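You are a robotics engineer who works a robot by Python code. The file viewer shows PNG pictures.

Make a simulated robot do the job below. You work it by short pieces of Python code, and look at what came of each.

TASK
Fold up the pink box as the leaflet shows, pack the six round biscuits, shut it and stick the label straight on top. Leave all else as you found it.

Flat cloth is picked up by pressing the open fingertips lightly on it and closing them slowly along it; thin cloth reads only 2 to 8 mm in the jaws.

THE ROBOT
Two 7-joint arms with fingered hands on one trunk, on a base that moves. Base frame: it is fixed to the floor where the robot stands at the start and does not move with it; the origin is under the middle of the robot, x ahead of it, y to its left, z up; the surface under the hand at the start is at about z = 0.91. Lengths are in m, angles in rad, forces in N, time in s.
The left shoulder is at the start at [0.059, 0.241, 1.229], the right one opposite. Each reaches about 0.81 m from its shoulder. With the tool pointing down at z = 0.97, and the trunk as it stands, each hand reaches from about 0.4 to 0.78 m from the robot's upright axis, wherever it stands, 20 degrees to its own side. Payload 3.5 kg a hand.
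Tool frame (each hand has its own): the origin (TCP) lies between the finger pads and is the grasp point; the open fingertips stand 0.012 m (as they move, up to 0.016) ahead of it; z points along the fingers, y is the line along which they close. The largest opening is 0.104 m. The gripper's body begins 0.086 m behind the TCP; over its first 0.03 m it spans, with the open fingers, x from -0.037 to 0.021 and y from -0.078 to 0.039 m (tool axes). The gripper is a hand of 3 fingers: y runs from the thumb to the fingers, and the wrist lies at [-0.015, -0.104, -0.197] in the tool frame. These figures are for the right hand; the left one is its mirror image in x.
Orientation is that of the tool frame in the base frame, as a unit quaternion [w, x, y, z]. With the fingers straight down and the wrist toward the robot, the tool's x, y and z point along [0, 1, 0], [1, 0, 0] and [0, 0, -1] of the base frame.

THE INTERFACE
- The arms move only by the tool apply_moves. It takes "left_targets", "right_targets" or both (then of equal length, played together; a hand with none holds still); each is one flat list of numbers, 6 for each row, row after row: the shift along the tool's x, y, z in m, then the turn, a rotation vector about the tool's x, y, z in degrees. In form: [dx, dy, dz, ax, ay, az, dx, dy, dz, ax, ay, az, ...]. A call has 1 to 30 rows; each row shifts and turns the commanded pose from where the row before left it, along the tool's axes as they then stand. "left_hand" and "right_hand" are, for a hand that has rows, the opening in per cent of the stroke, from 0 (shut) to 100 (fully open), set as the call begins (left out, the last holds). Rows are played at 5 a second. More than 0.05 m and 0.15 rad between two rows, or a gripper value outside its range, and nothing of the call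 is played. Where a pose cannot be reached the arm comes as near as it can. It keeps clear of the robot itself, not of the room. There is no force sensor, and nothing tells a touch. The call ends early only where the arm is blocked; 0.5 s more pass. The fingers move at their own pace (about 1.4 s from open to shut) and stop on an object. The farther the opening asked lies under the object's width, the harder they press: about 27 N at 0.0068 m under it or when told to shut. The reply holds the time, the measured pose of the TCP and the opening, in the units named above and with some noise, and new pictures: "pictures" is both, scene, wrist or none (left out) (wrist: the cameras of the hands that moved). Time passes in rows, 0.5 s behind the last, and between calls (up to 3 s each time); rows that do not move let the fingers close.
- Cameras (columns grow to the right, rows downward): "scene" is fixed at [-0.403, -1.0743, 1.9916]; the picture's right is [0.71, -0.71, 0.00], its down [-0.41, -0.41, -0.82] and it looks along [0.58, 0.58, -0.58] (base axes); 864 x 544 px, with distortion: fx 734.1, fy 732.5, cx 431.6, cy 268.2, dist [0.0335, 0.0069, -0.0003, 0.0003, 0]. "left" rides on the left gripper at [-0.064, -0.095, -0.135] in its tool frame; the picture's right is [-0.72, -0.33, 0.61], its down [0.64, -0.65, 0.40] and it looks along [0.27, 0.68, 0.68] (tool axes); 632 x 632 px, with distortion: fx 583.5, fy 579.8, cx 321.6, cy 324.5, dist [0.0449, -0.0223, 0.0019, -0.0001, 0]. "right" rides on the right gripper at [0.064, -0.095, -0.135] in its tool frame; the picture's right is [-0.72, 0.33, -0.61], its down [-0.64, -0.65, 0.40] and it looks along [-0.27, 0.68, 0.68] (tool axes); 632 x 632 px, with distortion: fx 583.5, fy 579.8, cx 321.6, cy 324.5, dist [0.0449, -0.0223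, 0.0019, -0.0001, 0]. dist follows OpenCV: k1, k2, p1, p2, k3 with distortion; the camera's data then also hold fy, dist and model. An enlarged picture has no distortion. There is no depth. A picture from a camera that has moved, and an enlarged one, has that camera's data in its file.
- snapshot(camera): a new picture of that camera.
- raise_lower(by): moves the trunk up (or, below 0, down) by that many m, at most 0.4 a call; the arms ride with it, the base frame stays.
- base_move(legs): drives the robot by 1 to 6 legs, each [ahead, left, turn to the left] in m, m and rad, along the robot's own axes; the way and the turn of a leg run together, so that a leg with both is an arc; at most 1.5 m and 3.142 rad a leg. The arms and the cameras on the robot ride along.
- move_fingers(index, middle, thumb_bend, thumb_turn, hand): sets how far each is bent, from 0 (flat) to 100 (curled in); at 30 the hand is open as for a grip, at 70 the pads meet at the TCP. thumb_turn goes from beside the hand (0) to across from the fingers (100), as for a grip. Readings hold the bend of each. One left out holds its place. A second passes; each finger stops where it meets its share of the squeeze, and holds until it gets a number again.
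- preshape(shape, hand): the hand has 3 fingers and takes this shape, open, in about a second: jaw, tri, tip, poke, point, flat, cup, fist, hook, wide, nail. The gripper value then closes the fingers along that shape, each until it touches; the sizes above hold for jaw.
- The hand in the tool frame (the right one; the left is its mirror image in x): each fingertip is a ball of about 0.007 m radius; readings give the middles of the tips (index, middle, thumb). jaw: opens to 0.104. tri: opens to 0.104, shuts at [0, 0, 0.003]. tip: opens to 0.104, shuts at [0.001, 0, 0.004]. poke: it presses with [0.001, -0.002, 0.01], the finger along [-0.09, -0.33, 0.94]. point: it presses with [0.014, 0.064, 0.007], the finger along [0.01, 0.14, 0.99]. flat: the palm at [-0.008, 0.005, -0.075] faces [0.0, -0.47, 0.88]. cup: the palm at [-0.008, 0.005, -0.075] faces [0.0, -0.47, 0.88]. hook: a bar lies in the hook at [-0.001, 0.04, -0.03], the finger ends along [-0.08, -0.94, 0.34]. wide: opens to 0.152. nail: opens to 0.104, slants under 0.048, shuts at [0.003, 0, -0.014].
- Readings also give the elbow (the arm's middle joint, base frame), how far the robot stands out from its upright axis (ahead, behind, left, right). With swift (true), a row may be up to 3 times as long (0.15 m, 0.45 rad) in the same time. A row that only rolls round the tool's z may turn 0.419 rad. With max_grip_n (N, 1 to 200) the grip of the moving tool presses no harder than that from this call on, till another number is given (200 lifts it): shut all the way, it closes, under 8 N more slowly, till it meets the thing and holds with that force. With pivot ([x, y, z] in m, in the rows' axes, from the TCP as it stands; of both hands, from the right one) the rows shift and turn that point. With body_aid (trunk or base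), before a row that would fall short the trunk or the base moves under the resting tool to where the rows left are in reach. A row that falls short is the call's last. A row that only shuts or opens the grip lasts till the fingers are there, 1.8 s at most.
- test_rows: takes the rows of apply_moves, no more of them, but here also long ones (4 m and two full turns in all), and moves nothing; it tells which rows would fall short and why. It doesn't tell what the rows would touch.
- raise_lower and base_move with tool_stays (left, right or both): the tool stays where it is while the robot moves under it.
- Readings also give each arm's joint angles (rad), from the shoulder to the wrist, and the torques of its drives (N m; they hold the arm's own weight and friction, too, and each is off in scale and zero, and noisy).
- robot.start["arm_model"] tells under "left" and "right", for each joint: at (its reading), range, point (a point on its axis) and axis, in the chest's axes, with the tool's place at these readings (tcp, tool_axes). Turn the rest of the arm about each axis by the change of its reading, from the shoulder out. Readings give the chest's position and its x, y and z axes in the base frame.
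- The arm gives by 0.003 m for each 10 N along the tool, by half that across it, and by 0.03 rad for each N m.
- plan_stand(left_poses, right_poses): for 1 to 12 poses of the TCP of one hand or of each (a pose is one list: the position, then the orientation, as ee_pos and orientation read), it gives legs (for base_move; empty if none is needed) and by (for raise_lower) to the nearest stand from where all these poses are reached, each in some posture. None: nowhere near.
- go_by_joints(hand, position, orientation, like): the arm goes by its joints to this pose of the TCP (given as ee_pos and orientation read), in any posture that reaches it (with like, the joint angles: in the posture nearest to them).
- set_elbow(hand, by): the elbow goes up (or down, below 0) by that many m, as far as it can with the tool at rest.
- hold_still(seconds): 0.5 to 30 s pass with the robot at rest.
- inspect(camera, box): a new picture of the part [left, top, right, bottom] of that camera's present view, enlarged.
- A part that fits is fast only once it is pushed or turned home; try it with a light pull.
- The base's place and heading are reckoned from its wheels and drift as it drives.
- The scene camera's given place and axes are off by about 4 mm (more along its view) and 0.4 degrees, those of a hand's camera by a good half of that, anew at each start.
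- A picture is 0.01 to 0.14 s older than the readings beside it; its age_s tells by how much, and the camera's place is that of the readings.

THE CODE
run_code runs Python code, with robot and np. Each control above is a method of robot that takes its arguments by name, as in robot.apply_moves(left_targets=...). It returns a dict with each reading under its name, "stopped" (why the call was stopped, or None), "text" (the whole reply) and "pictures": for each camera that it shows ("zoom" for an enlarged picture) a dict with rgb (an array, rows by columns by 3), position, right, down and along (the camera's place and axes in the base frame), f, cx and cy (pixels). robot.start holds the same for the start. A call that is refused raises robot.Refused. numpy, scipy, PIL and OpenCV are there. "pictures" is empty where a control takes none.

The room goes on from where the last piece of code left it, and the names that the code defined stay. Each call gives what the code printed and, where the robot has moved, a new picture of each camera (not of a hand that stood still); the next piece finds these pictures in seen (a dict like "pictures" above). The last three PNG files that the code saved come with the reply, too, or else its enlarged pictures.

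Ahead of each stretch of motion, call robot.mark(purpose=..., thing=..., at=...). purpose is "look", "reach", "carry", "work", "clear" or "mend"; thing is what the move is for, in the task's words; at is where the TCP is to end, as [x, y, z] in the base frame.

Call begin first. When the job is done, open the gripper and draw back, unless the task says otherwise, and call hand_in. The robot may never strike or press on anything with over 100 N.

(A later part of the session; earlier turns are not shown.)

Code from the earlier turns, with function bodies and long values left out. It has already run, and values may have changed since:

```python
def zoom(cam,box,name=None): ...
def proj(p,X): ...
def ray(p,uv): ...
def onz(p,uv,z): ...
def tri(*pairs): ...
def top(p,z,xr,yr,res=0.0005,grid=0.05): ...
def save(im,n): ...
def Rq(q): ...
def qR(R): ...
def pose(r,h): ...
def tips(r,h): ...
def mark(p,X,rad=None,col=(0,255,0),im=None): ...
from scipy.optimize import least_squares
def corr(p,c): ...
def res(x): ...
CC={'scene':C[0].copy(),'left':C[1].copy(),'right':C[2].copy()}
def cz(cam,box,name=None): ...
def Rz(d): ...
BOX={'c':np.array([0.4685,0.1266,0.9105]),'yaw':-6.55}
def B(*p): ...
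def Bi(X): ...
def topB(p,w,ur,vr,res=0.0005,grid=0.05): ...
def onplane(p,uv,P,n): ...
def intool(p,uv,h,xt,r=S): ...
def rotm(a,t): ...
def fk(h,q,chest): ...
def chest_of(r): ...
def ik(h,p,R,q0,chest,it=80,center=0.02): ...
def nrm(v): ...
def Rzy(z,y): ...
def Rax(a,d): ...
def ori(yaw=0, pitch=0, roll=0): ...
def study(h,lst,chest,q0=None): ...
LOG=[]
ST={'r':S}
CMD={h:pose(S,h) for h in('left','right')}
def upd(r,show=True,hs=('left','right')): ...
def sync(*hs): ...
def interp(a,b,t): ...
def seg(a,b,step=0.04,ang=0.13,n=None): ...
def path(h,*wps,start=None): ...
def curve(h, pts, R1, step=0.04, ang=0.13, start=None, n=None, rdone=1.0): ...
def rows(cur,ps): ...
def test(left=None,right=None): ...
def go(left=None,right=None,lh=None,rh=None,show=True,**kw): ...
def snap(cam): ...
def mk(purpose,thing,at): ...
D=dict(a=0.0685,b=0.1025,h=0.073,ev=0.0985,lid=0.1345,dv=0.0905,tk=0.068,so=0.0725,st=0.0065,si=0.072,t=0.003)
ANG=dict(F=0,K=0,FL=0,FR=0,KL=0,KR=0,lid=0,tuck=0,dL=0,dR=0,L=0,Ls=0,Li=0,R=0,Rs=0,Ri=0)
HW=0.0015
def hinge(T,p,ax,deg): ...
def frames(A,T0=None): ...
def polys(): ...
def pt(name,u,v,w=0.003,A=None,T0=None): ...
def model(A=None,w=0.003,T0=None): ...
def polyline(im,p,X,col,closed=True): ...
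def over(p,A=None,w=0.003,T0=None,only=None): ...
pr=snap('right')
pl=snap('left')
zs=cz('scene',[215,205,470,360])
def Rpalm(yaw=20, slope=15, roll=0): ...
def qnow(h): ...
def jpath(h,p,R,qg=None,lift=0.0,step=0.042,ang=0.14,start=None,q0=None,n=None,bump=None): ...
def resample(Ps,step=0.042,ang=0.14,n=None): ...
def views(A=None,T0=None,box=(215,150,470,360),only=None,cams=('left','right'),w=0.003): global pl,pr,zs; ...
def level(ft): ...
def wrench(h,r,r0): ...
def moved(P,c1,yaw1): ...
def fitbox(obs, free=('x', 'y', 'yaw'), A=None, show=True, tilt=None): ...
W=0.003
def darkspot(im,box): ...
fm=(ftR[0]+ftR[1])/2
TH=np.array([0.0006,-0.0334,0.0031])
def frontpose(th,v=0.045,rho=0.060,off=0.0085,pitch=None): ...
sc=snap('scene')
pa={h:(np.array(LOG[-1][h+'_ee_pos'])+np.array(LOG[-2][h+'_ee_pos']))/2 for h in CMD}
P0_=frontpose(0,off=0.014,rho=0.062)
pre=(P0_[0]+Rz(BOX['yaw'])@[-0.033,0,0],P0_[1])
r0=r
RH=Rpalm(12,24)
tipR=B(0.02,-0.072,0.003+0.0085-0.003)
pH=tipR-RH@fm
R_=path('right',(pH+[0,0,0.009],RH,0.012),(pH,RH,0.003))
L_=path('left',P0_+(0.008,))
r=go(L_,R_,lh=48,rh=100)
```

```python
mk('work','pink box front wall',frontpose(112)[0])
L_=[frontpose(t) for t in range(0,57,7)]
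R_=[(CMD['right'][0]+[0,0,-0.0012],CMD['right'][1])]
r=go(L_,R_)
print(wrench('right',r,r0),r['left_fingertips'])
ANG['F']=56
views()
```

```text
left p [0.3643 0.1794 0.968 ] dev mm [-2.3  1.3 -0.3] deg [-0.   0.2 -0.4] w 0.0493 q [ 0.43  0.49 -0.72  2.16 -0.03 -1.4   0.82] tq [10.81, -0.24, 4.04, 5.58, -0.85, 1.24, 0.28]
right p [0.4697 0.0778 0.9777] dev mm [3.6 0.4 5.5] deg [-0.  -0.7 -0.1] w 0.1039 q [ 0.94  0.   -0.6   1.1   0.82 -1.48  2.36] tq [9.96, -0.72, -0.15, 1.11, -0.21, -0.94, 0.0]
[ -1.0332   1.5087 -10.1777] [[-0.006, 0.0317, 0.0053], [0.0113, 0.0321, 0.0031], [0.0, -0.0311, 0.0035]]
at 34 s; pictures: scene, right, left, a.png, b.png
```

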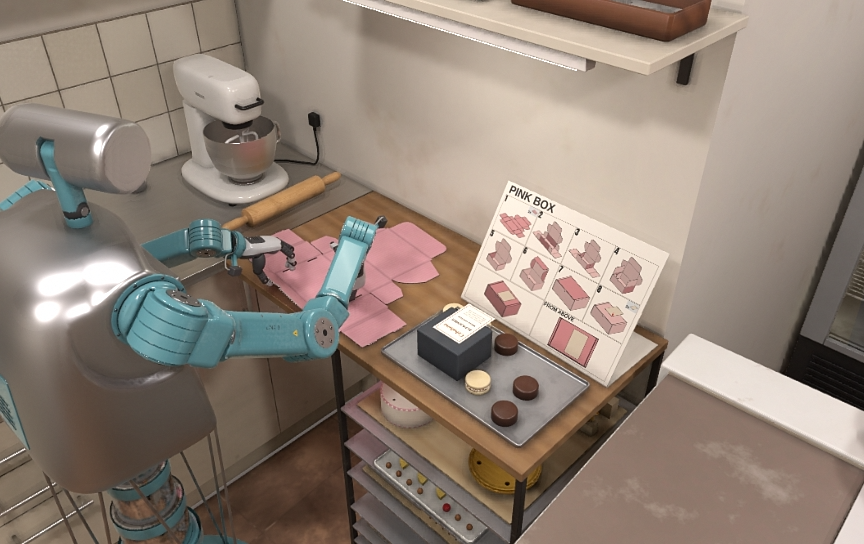

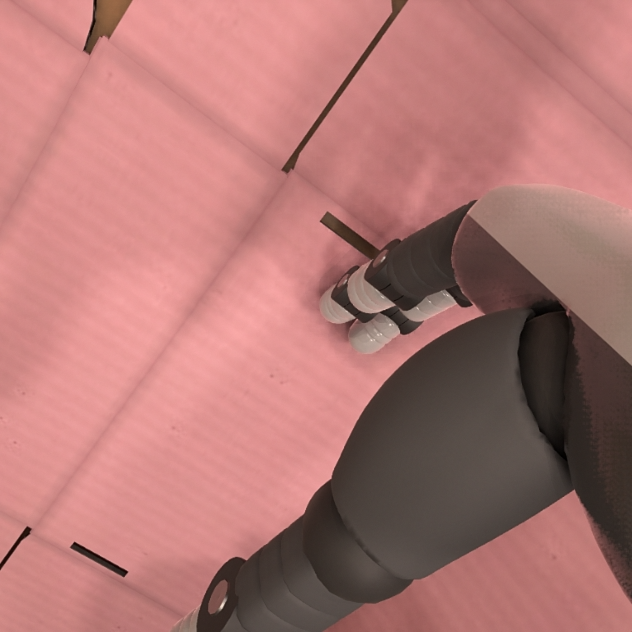

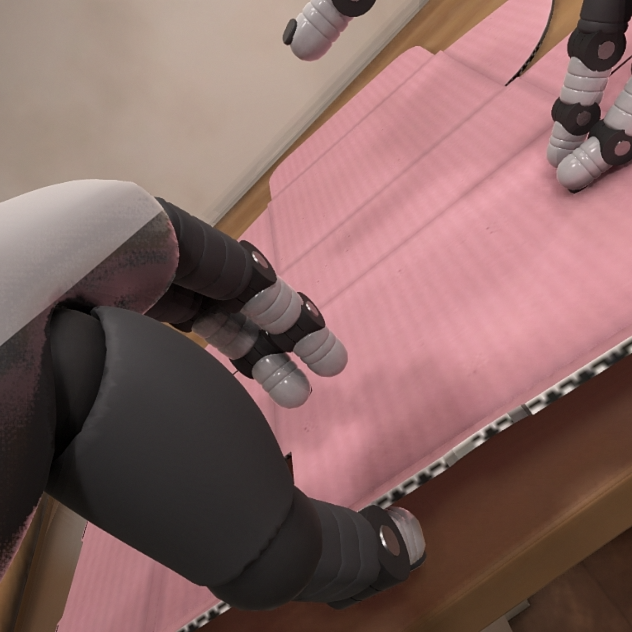

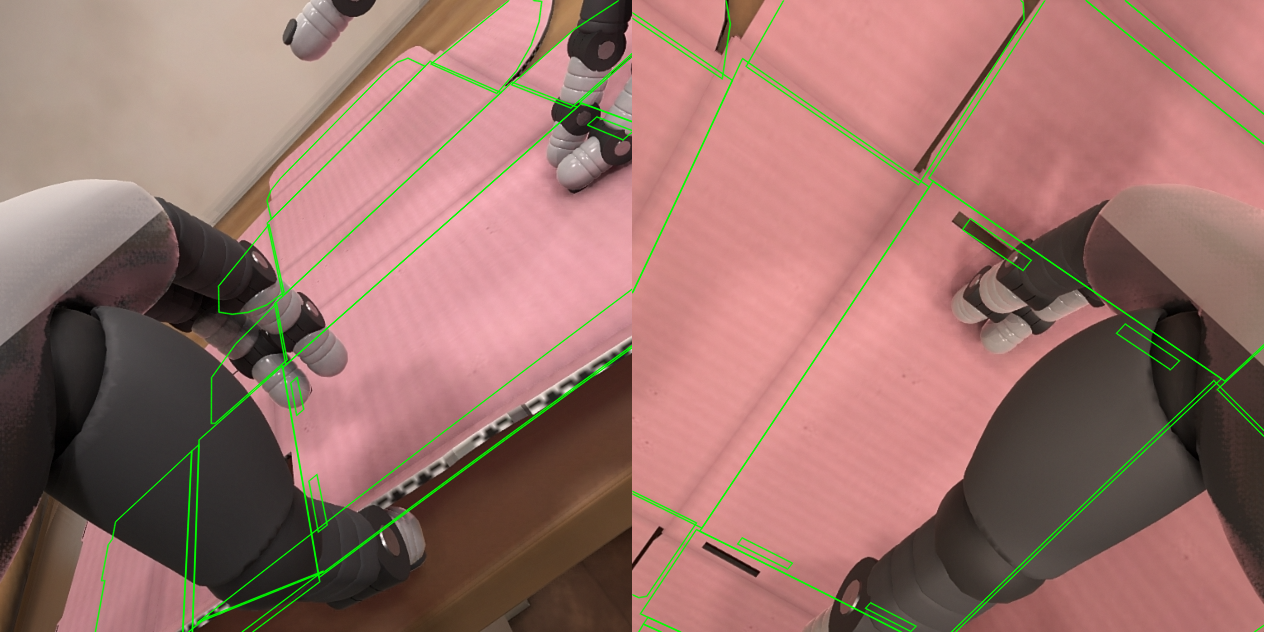

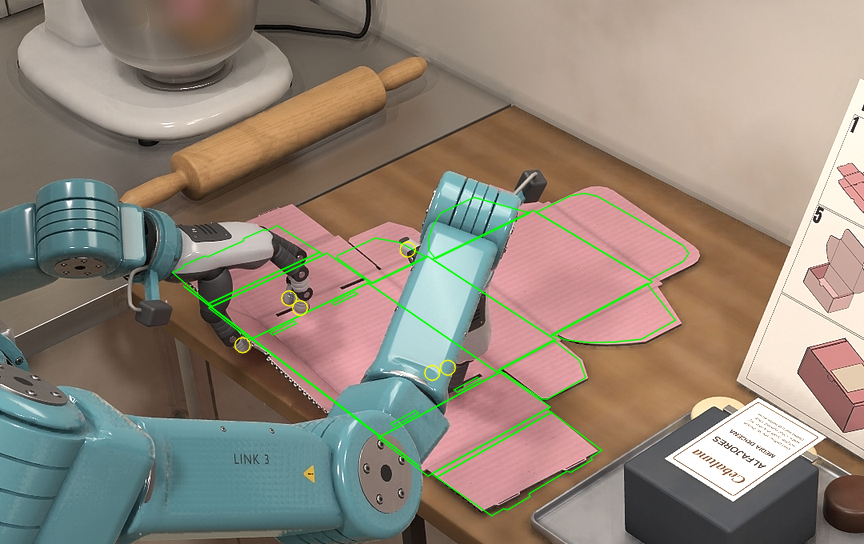

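```python
TIL={'pit':0.0,'rol':0.0}
def T0_(t=None):
    t=t or TIL; return (Rax([0,1,0],t['pit'])@Rax([1,0,0],t['rol']),np.zeros(3))
def fit6(obs,free,lines=(),A=None,show=True):
    A=dict(A or ANG); c0=BOX['c'].copy(); y0=BOX['yaw']; t0=dict(TIL)
    def setx(x):
        c=c0.copy(); y=y0; A2=dict(A); t=dict(t0)
        for n,v in zip(free,x):
            if n in('x','y','z'): c['xyz'.index(n)]+=v/1000
            elif n=='yaw': y+=v
            elif n in t: t[n]+=v
            else: A2[n]=A[n]+v
        BOX['c']=c;BOX['yaw']=y; TIL.update(t); return A2
    def f(x):
        A2=setx(x); out=[]
        for p,n,uvw,px in obs:
            X=pt(n,*uvw,A=A2,T0=T0_()); o,d=ray(p,px); e=(X-o)-d*((X-o)@d); out+=list(e*1000)
        for p,n,a,b,px in lines:
            X=pt(n,*a,A=A2,T0=T0_()); Y=pt(n,*b,A=A2,T0=T0_()); o,d=ray(p,px); out+=[1000*(X-o)@nrm(np.cross(d,Y-X)),0,0]
        return np.r_[out,x*0.01]
    s_=least_squares(f,np.zeros(len(free))); e=np.linalg.norm(f(s_.x)[:-len(free)].reshape(-1,3),axis=1); A2=setx(s_.x)
    if show: print('c',BOX['c'],'yaw %.2f'%BOX['yaw'],{k:round(float(v),1) for k,v in TIL.items()},{n:round(float(A2[n]),1) for n in free if n in A2},'res mm',np.round(e,1))
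    return A2
keep=(BOX['c'].copy(),BOX['yaw'])
obs=[(pr,'base',(.05,-.099,W),(328,212)),(pr,'base',(.05,-.094,W),(320,221)),(pr,'base',(.05,.094,W),(76,542)),(pr,'base',(.0225,.094,W),(128,569)),(pr,'base',(.0225,.099,W),(123,576)),
 (zs,'Li',(.063,.2535,W),(294,204)),(zs,'Ri',(.063,-.2535,W),(598,450)),(zs,'Ri',(-.063,-.2535,W),(487,510)),(zs,'base',(.05,.0965,W),(363,280)),(zs,'base',(.0225,.0965,W),(342,288)),
 (zs,'dR',(.247,-.1555,W),(681,323)),(pl,'lid',(.276,-.092,W),(440,51)),(pl,'lid',(.1445,-.0905,W),(505,85)),(pr,'K',(.1415,-.1,W),(104,37))]
lines=[(pl,'F',(-.143,0,W),(-.143,-.1,W),(630,338)),(pl,'F',(-.143,0,W),(-.143,-.1,W),(400,488)),(pl,'F',(-.143,0,W),(-.143,-.1,W),(200,612)),(zs,'F',(-.143,0,W),(-.143,-.1,W),(300,393))]
A=fit6(obs,('x','y','z','yaw','pit','rol','F','K','R'),lines)
views(A,T0_())
print(wrench('left',ST['r'],LOG[-2]))
```

```text
c [0.4511 0.1321 0.9164] yaw -4.86 {'pit': 1.8, 'rol': 3.0} {'F': 40.2, 'K': 1.9, 'R': 3.8} res mm [0.5 0.7 0.6 0.4 0.1 2.1 1.5 2.  2.9 0.8 3.2 1.8 3.  0.7 0.6 0.1 1.  1.6]
[ 5.4918 -2.8574  0.7993]
at 34 s; pictures: a.png, b.png
```

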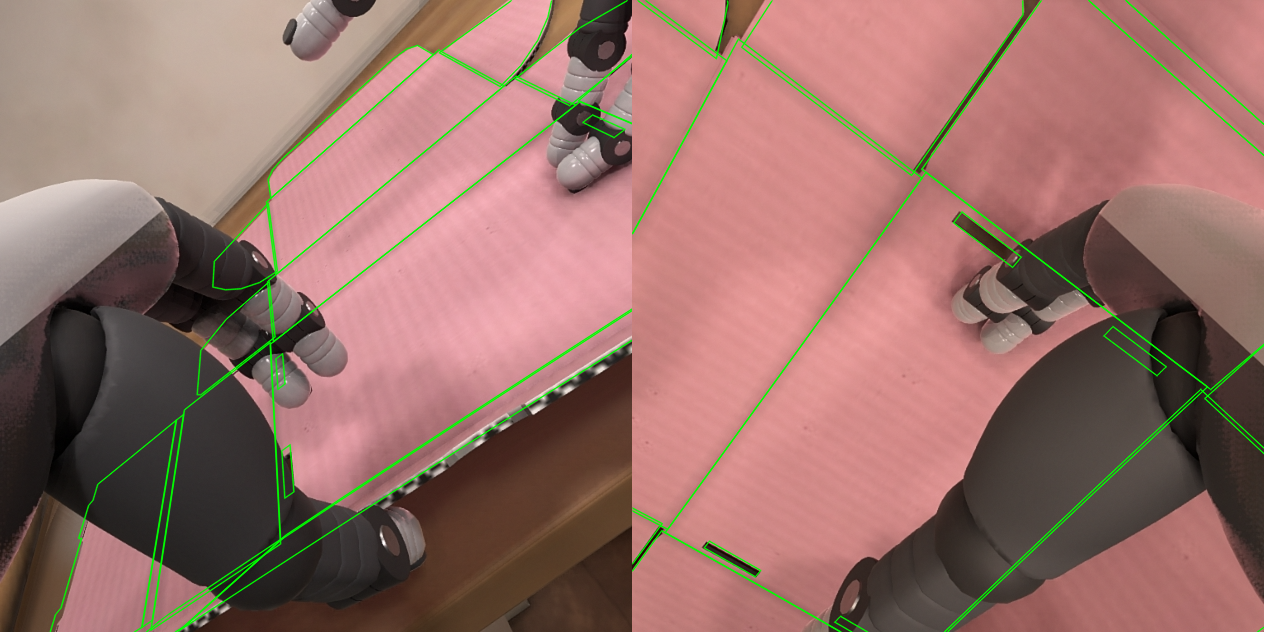

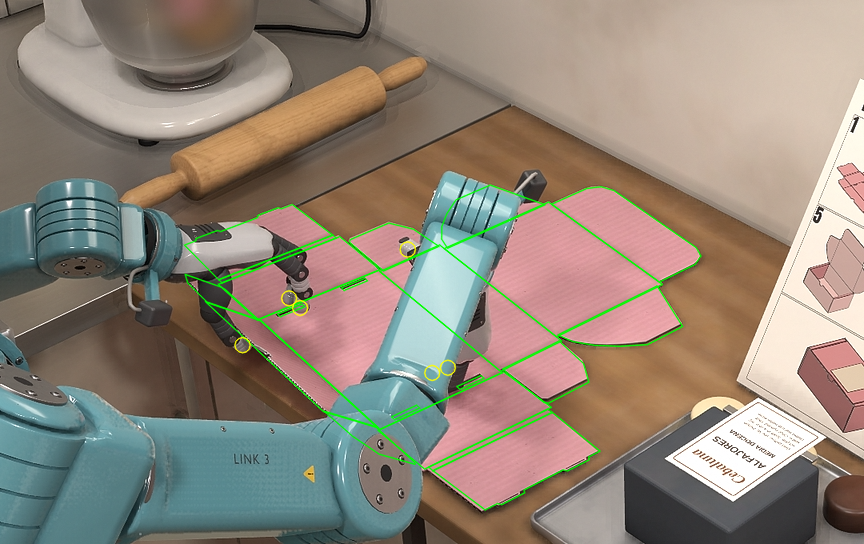

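```python
ANG.update(A)
cur=(BOX['c'].copy(),BOX['yaw'])
BOX['c']=np.array([0.4465,0.131,0.9097]);BOX['yaw']=-3.5
mk('mend','pink box front wall',frontpose(0,v=-0.028,off=0.013)[0])
L_=[frontpose(t,off=o) for t,o in[(42,0.012),(28,0.014),(14,0.015),(3,0.015)]]
r=go(L_)
r=upd(robot.move_fingers(thumb_turn=15,hand='right'),hs=('right',)); print(r['right_fingertips'],r['right_bend'],Bi(tips(r,'right')),wrench('right',r,r0))
ANG.update(F=15,K=0,R=0); TIL.update(pit=0,rol=0)
views()
```

```text
left p [0.3412 0.1817 0.9235] dev mm [-2.3 -0.1  0. ] deg [0.1 0.2 0.1] w 0.0494 q [ 0.03  0.52 -0.74  2.06 -0.85 -0.84  1.24] tq [4.95, 1.32, 2.12, 5.47, -0.63, 0.37, 0.13]
right p [0.4685 0.0762 0.9762] dev mm [ 2.4 -1.2  4. ] deg [-0.  -0.5 -0.1] w 0.1061 q [ 0.94  0.   -0.6   1.1   0.82 -1.48  2.36] tq [12.79, -1.64, 0.46, 2.4, 0.06, -0.56, -0.06]
[[0.0052, 0.0542, 0.0046], [-0.0105, 0.0589, 0.0043], [0.0436, -0.0606, -0.0064]] [33.0, 30.0, 33.0, 69.0] [[ 0.0282 -0.0718  0.0151]
 [ 0.0124 -0.0716  0.0108]
 [ 0.0707 -0.0413  0.1249]] [-1.1919  1.1117 -5.9669]
at 37 s; pictures: scene, left, a.png, b.png
```

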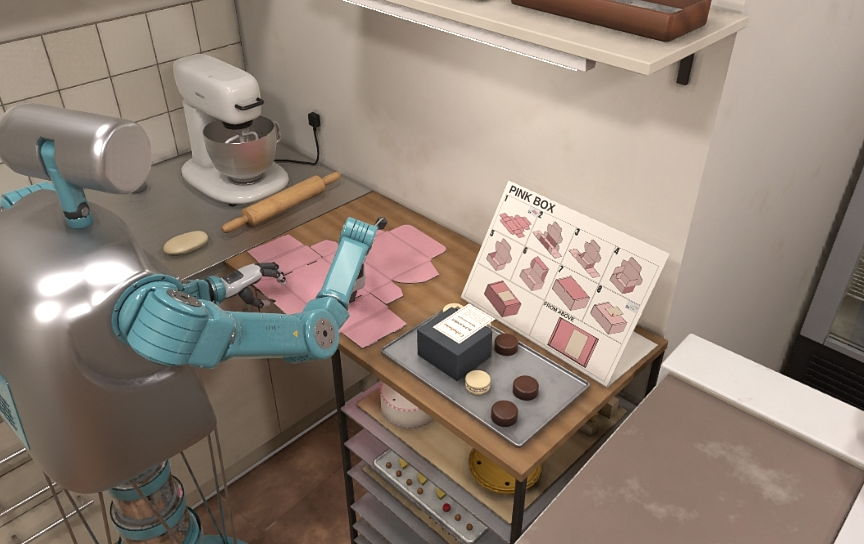

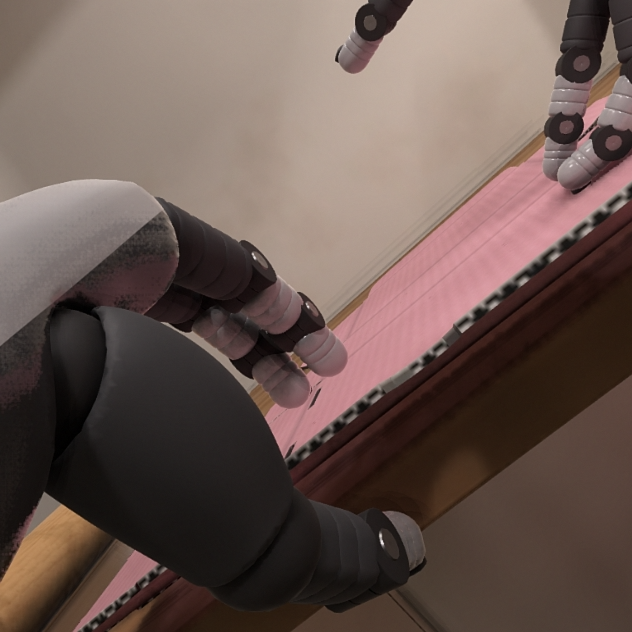

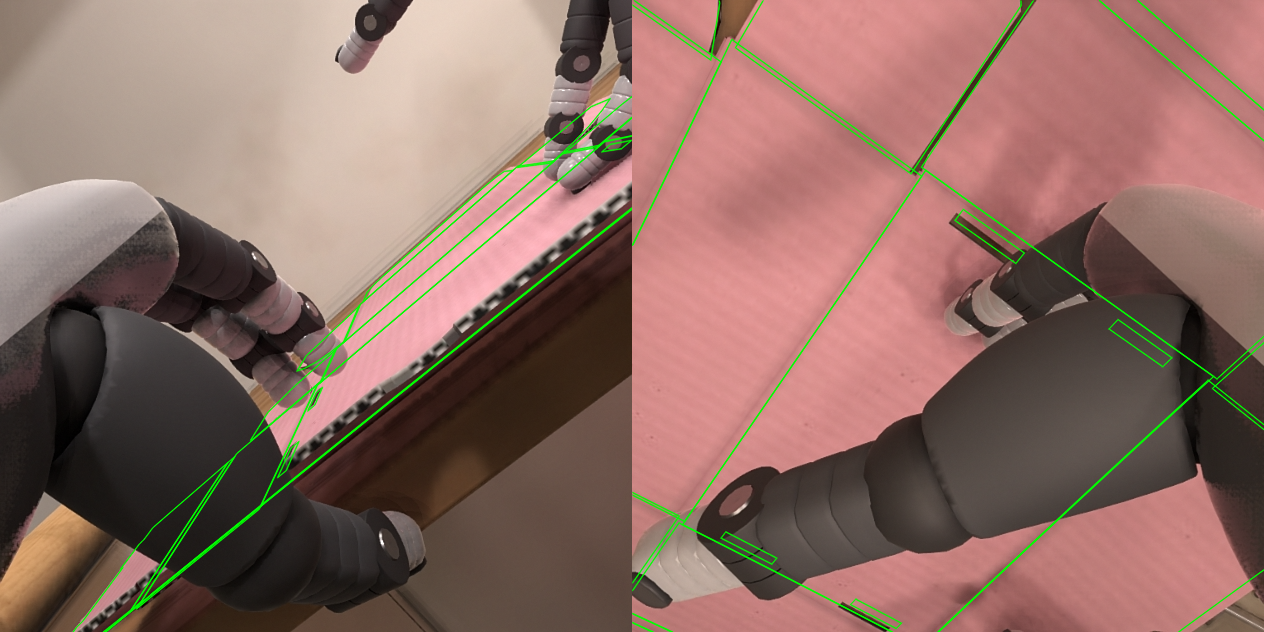

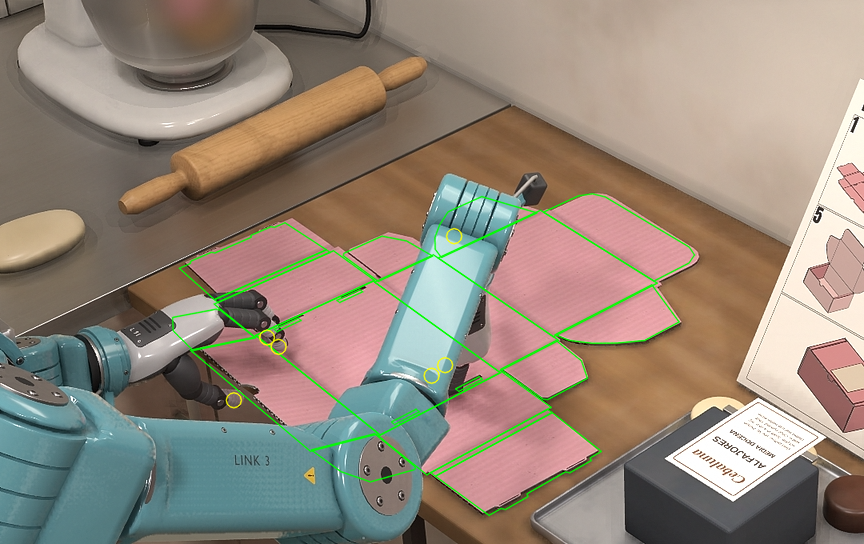

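```python
pr=snap('right');pl=snap('left');zs=cz('scene',(215,150,470,360))
save(np.hstack([pl['rgb'],pr['rgb']]),'a.png'); save(zs['rgb'],'b.png')
```

```text
at 37 s; pictures: a.png, b.png
```

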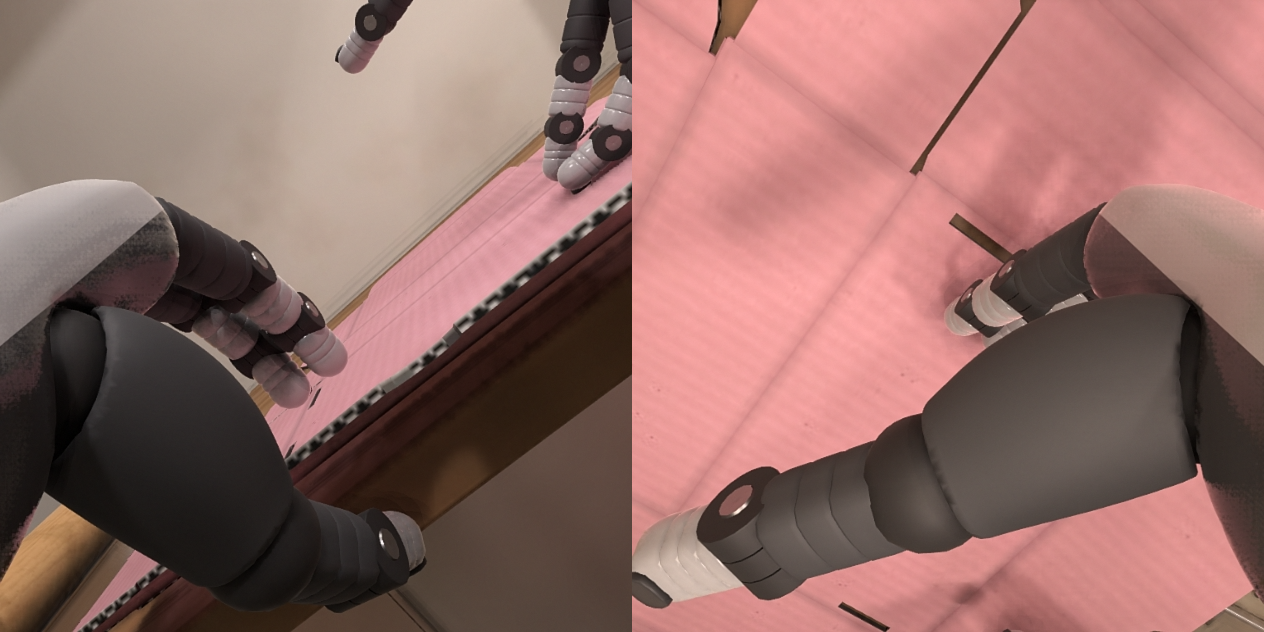

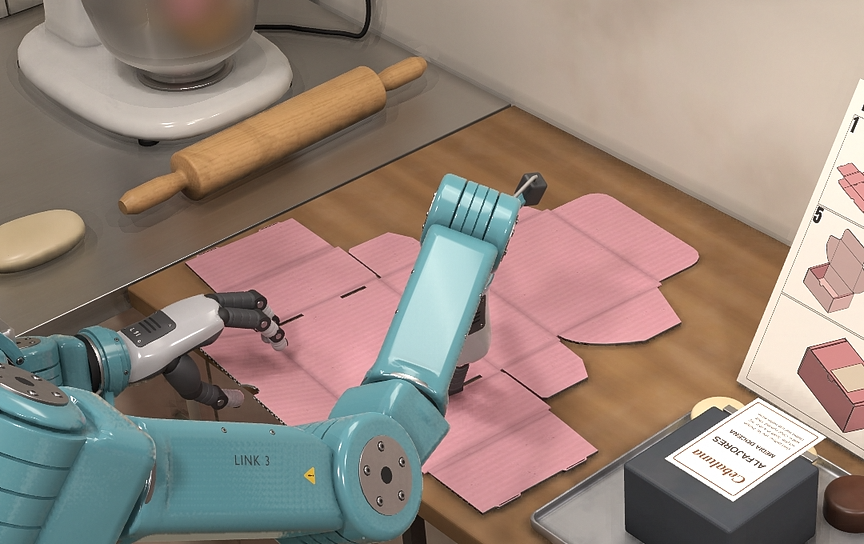

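```python
obs=[(pr,'base',(.05,-.099,W),(324,213)),(pr,'base',(.05,-.094,W),(317,222)),(pr,'base',(-.0225,.094,W),(211,602)),
 (zs,'Li',(.063,.2535,W),(293,218)),(zs,'Li',(-.063,.2535,W),(185,262)),(zs,'Ri',(.063,-.2535,W),(597,450)),(zs,'Ri',(-.063,-.2535,W),(483,513)),
 (zs,'dR',(.247,-.1555,W),(680,322)),(pr,'K',(.1415,-.1,W),(98,37))]
lines=[(pl,'F',(-.143,0,W),(-.143,-.1,W),(630,184)),(pl,'F',(-.143,0,W),(-.143,-.1,W),(300,447)),(pl,'F',(-.143,0,W),(-.143,-.1,W),(100,612)),(zs,'F',(-.143,0,W),(-.143,-.1,W),(275,415))]
A=fit6(obs,('x','y','yaw','F'),lines); ANG.update(A)
VF=-0.026
def frontpose(th,v=VF,rho=0.054,off=0.0085,pitch=None):
    t=np.radians(th); e=np.array([-np.cos(t),0,np.sin(t)]); n=np.array([np.sin(t),0,np.cos(t)])
    c=B(np.array([-D['a'],v,HW])+rho*e-off*n)
    R=ori(BOX['yaw'],np.interp(th,[20,115],[42,0]) if pitch is None else pitch); return (c-R@TH,R)
P1=frontpose(ANG['F'],off=0.0135)
L_=path('left',P1+(0.025,))
for p,R in L_: print(Bi(p+R@TH),Bi(p+R@[0,0.033,0.004]))
test(L_+[frontpose(t) for t in range(24,116,7)])
```

```text
c [0.4504 0.1343 0.9097] yaw -4.91 {'pit': 0.0, 'rol': 0.0} {'F': 17.7} res mm [0.3 0.6 2.2 1.4 0.2 1.  0.5 0.7 0.6 0.4 0.1 0.2 0.5]
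[-0.1306  0.0168 -0.0052] [-0.0799  0.017   0.0377]
[-0.1273 -0.0046 -0.0001] [-0.077  -0.0048  0.0433]
[-0.124  -0.026   0.0051] [-0.0741 -0.0266  0.0488]
left 17 every row is in reach
left fingertips at the last pose, as now bent (base frame): [[0.459, 0.101, 0.962], [0.46, 0.118, 0.963], [0.396, 0.113, 0.963]]
at 37 s; pictures: scene
```

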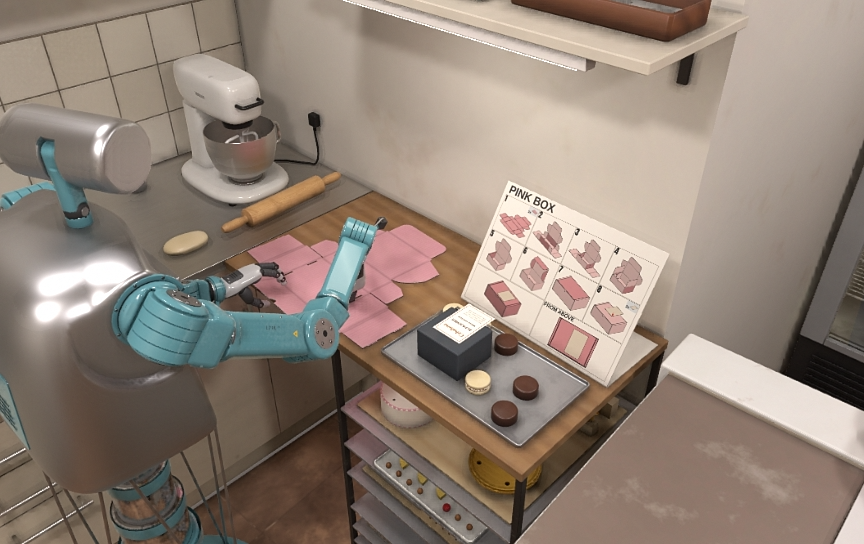

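```python
mk('work','pink box front wall',frontpose(113)[0])
L_=path('left',P1+(0.025,))+[frontpose(t) for t in range(21,85,7)]
R_=path('right',(CMD['right'][0]+[0,0,-0.003],None,0.0015))
r=go(L_,R_)
print(wrench('right',r,r0),r['left_fingertips'],r['right_fingertips'],r['right_bend'])
ANG['F']=84
views()
```

```text
left p [0.3969 0.1134 0.974 ] dev mm [-0.5  1.2 -0.9] deg [0.2 0.4 0.1] w 0.0504 q [ 0.52  0.22 -0.7   1.96 -0.08 -1.45  0.67] tq [12.68, -2.69, 3.77, 5.79, -0.69, 1.52, 0.3]
right p [0.47   0.0769 0.9741] dev mm [ 3.9 -0.5  4.9] deg [-0.3 -0.6 -0.2] w 0.1333 q [ 0.94  0.   -0.6   1.09  0.82 -1.47  2.35] tq [10.79, -1.82, -0.21, 1.51, -0.16, -0.73, -0.02]
[-0.4502  2.4354 -9.7115] [[-0.006, 0.0317, 0.0053], [0.0113, 0.0321, 0.0031], [0.0011, -0.0327, 0.0035]] [[0.0052, 0.0542, 0.0046], [-0.0115, 0.0565, 0.0052], [0.102, -0.0381, -0.0605]] [32.0, 31.0, 29.0, 16.0]
at 40 s; pictures: scene, right, left, a.png, b.png
```

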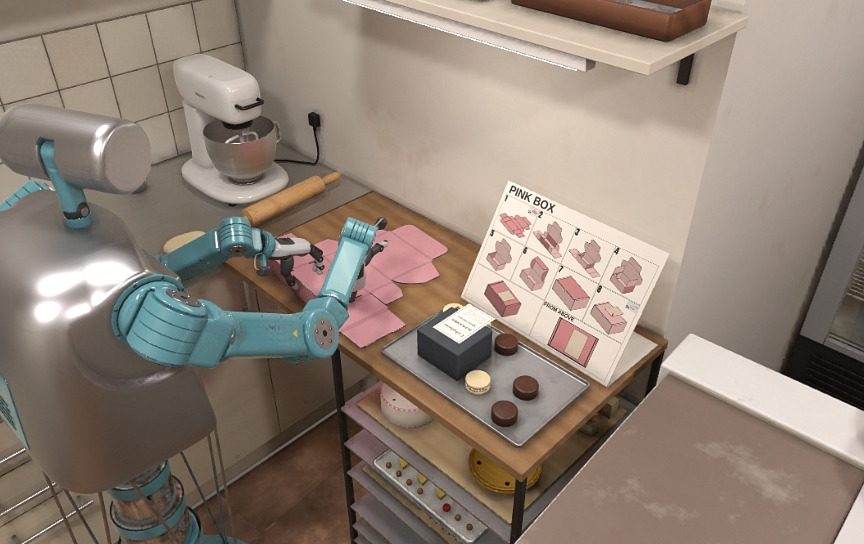

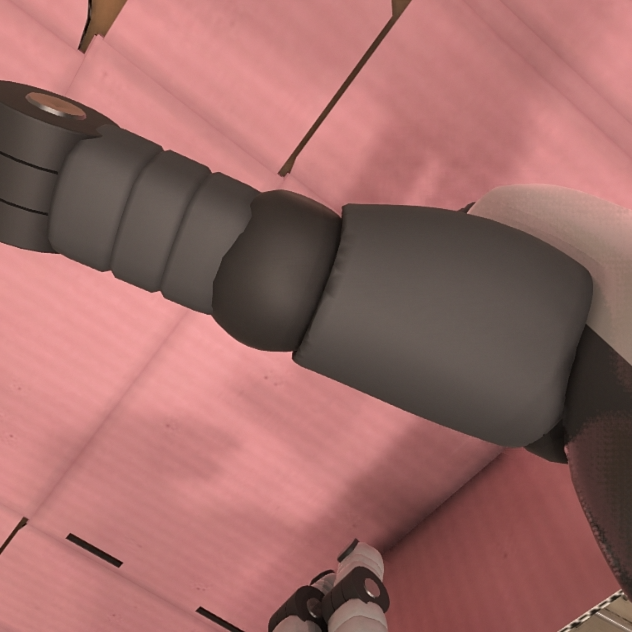

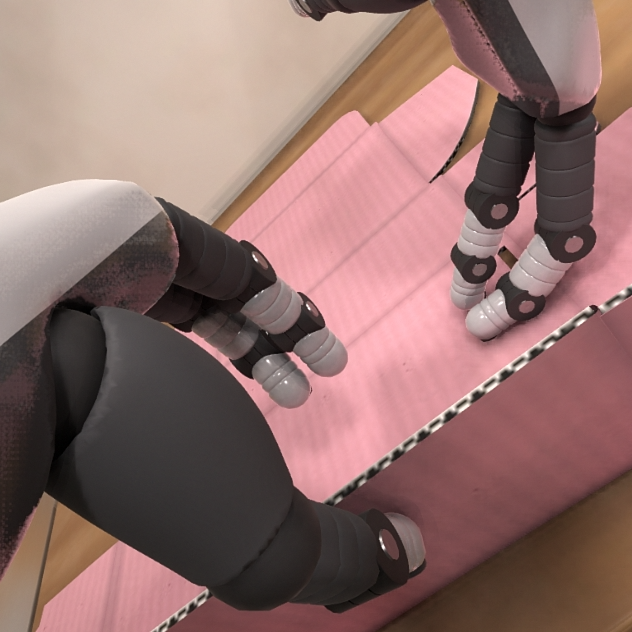

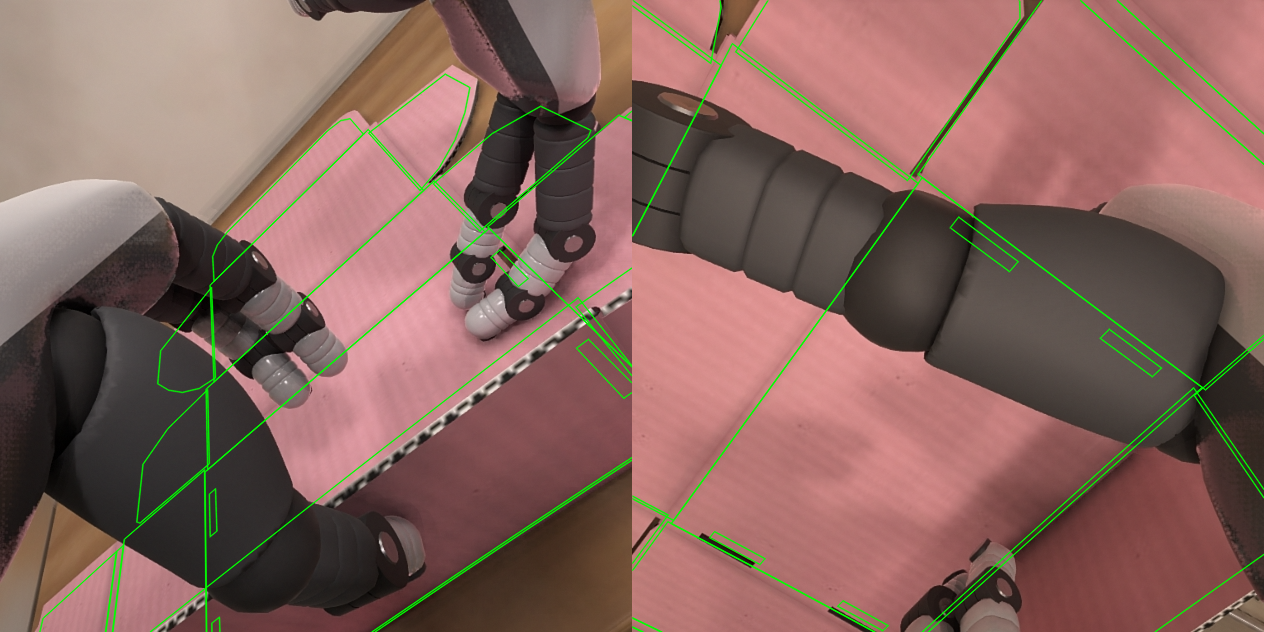

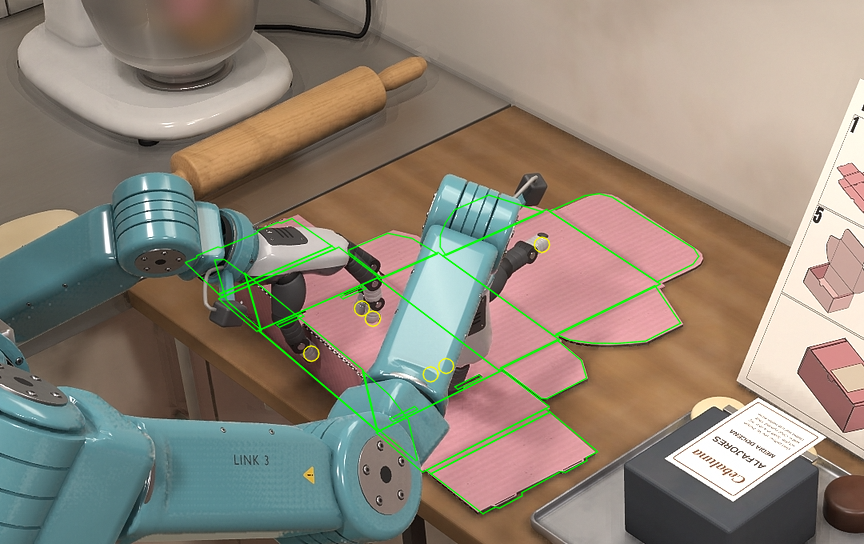

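```python
r=go([frontpose(t) for t in (91,98,105,111,117)],pictures='both')
ANG['F']=113
p1=corr(r['pictures']['left'],CC['left']); save(over(p1),'c.png')
r=go([frontpose(t,pitch=0) for t in (108,98,88,78)])
ANG['F']=88
views()
```

```text
left p [0.4296 0.1096 0.9683] dev mm [-0.4  0.2  2. ] deg [ 0.   0.  -0.4] w 0.0498 q [ 0.76  0.18 -0.73  1.67  0.21 -1.54  0.66] tq [14.13, -2.02, 4.03, 4.67, -0.71, 1.14, 0.13]
left p [0.3938 0.1133 0.9663] dev mm [0.2 0.8 0.9] deg [ 0.1 -0.2 -0.2] w 0.0502 q [ 0.71  0.25 -0.78  1.83  0.21 -1.6   0.74] tq [12.15, -1.45, 3.7, 4.39, -0.58, 0.74, 0.14]
at 43 s; pictures: scene, left, c.png, a.png, b.png
```

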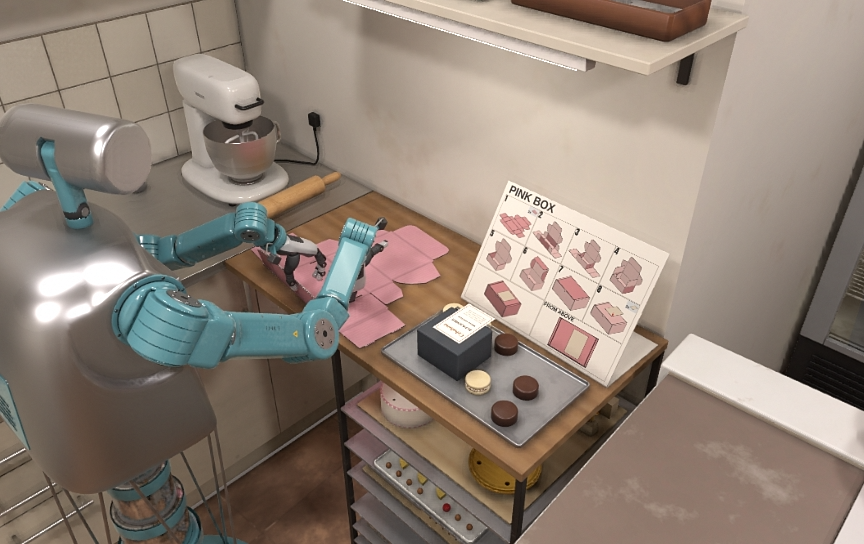

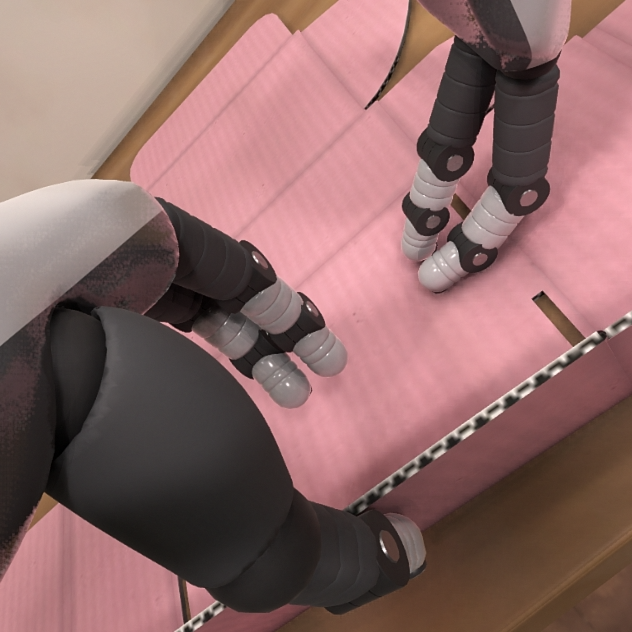

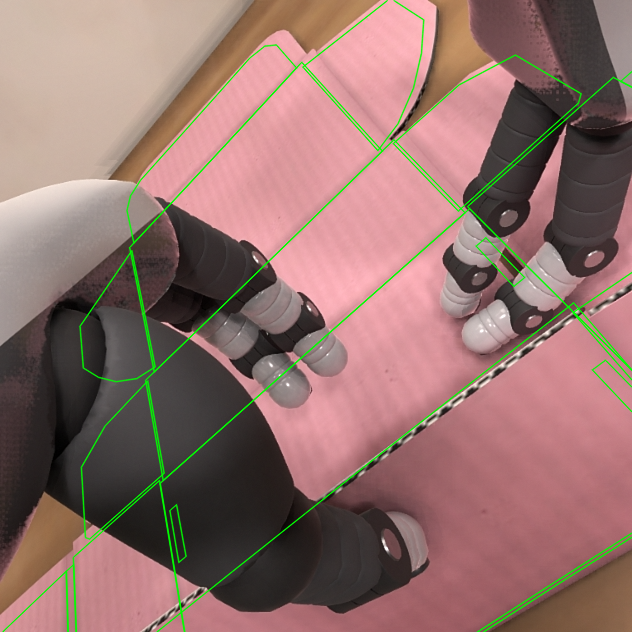

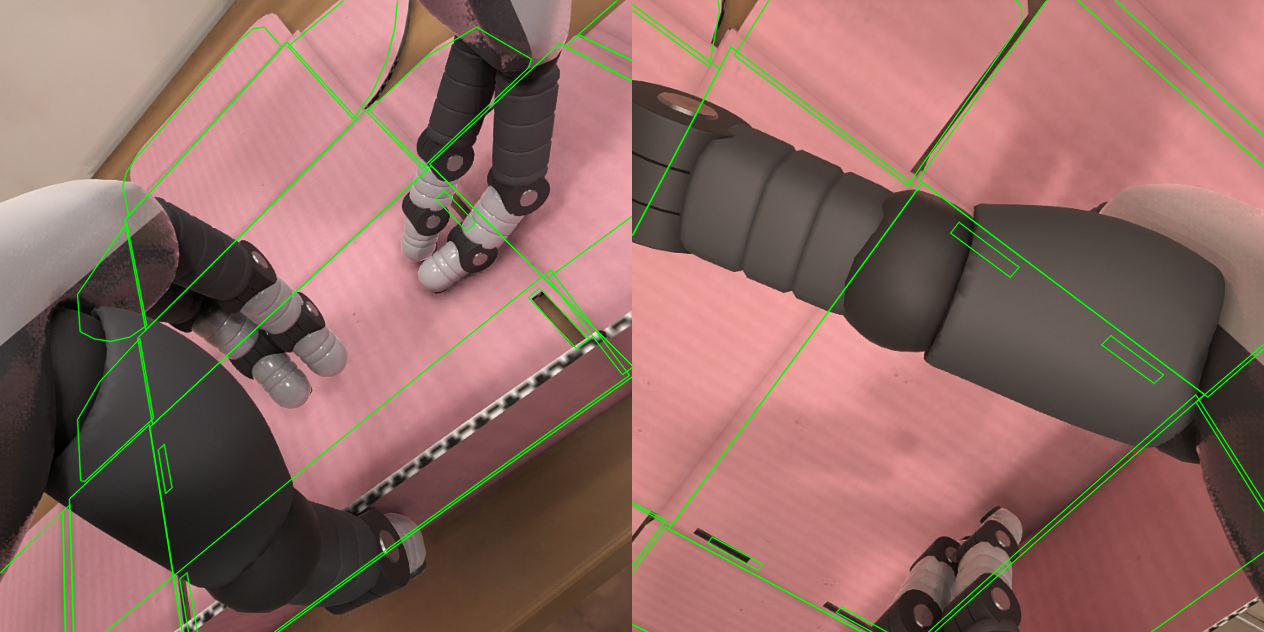

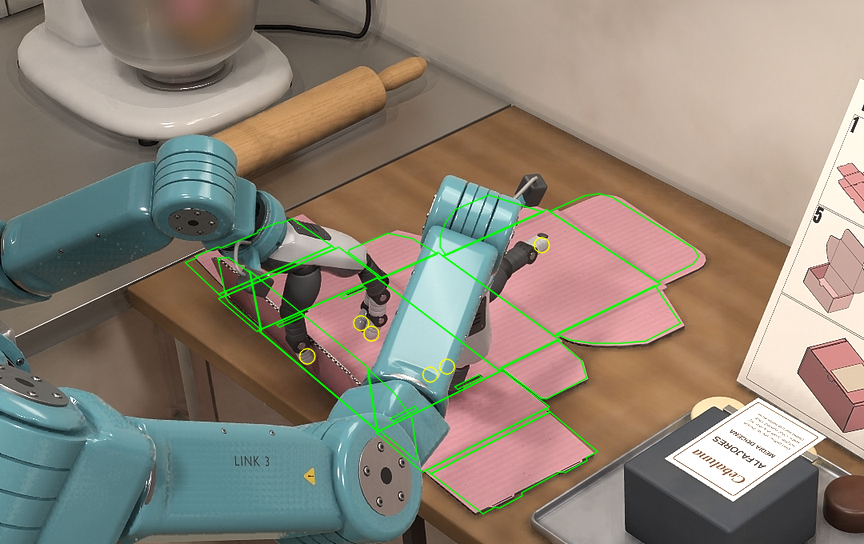

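```python
obs=[(pr,'base',(.05,.094,W),(67,529)),(pr,'base',(.0225,.094,W),(120,558)),(pr,'base',(-.0225,.094,W),(195,602)),
 (zs,'Li',(.063,.2535,W),(303,215)),(zs,'Ri',(.063,-.2535,W),(594,453)),(zs,'Ri',(-.063,-.2535,W),(476,513)),
 (zs,'dR',(.247,-.1555,W),(683,325)),(pl,'lid',(.276,-.092,W),(298,30)),(pl,'base',(-.0225,-.099,W),(542,290)),(pl,'base',(-.0225,-.094,W),(531,298))]
lines=[(pl,'F',(-.143,0,W),(-.143,-.1,W),(628,314)),(pl,'F',(-.143,0,W),(-.143,-.1,W),(400,472)),(pl,'F',(-.143,0,W),(-.143,-.1,W),(190,621))]
A=fit6(obs,('x','y','yaw','F'),lines); ANG.update(A)
A1=fit6([],('F',),[(p1,'F',(-.143,0,W),(-.143,-.1,W),(620,286)),(p1,'F',(-.143,0,W),(-.143,-.1,W),(400,441)),(p1,'F',(-.143,0,W),(-.143,-.1,W),(170,612))],A=dict(ANG,F=110))
def wallcoord(X,name='F',A=None):
    T=frames(A or ANG)[name]; return (Bi(X)-T[1])@T[0]
print(wallcoord(tips(ST['r'],'left')))
z=cz('scene',[285,265,335,305],'a.png'); z=cz('left',[330,460,470,600],'b.png')
```

```text
c [0.4537 0.1341 0.9097] yaw -6.88 {'pit': 0.0, 'rol': 0.0} {'F': 73.7} res mm [0.9 0.7 1.  0.4 1.5 1.4 2.6 1.8 1.6 1.9 0.4 0.  0.4]
c [0.4537 0.1341 0.9097] yaw -6.88 {'pit': 0.0, 'rol': 0.0} {'F': 108.5} res mm [0.6 0.3 0.3]
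[[-0.1042 -0.0328  0.0572]
 [-0.1064 -0.0155  0.0577]
 [-0.1242 -0.0285 -0.0044]]
at 43 s; pictures: a.png, b.png
```

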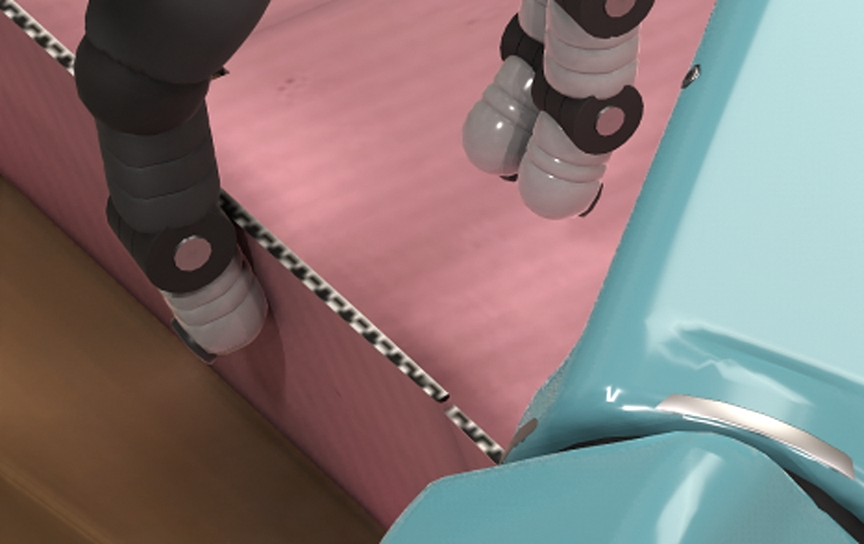

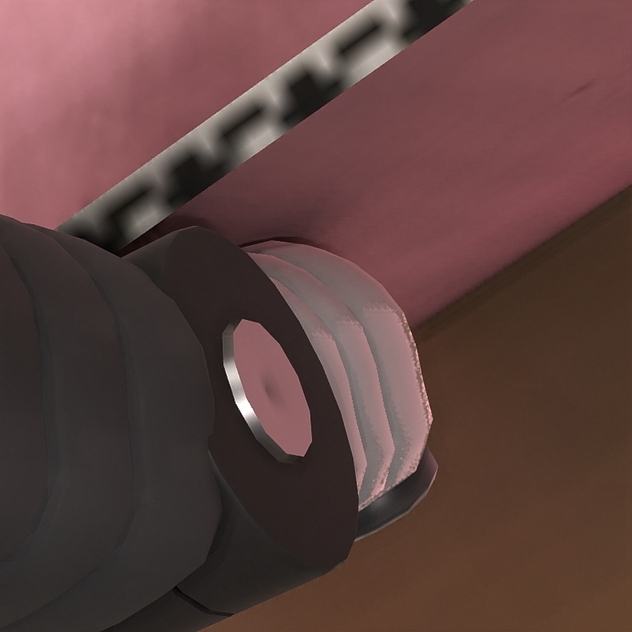

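```python
mk('look','pink box front wall',frontpose(52)[0])
r=go([frontpose(t,pitch=p_) for t,p_ in ((68,5),(60,10),(52,15))])
ANG['F']=65
views(only=['F','base','FR','FL'])
```

```text
left p [0.3743 0.1167 0.9603] dev mm [ 0.2 -0.2  0.1] deg [ 0.2 -0.2 -0. ] w 0.0503 q [ 0.53  0.37 -0.85  2.04 -0.06 -1.4   0.83] tq [10.11, -0.45, 3.37, 4.72, -0.41, 0.47, 0.07]
at 44 s; pictures: scene, left, a.png, b.png
```

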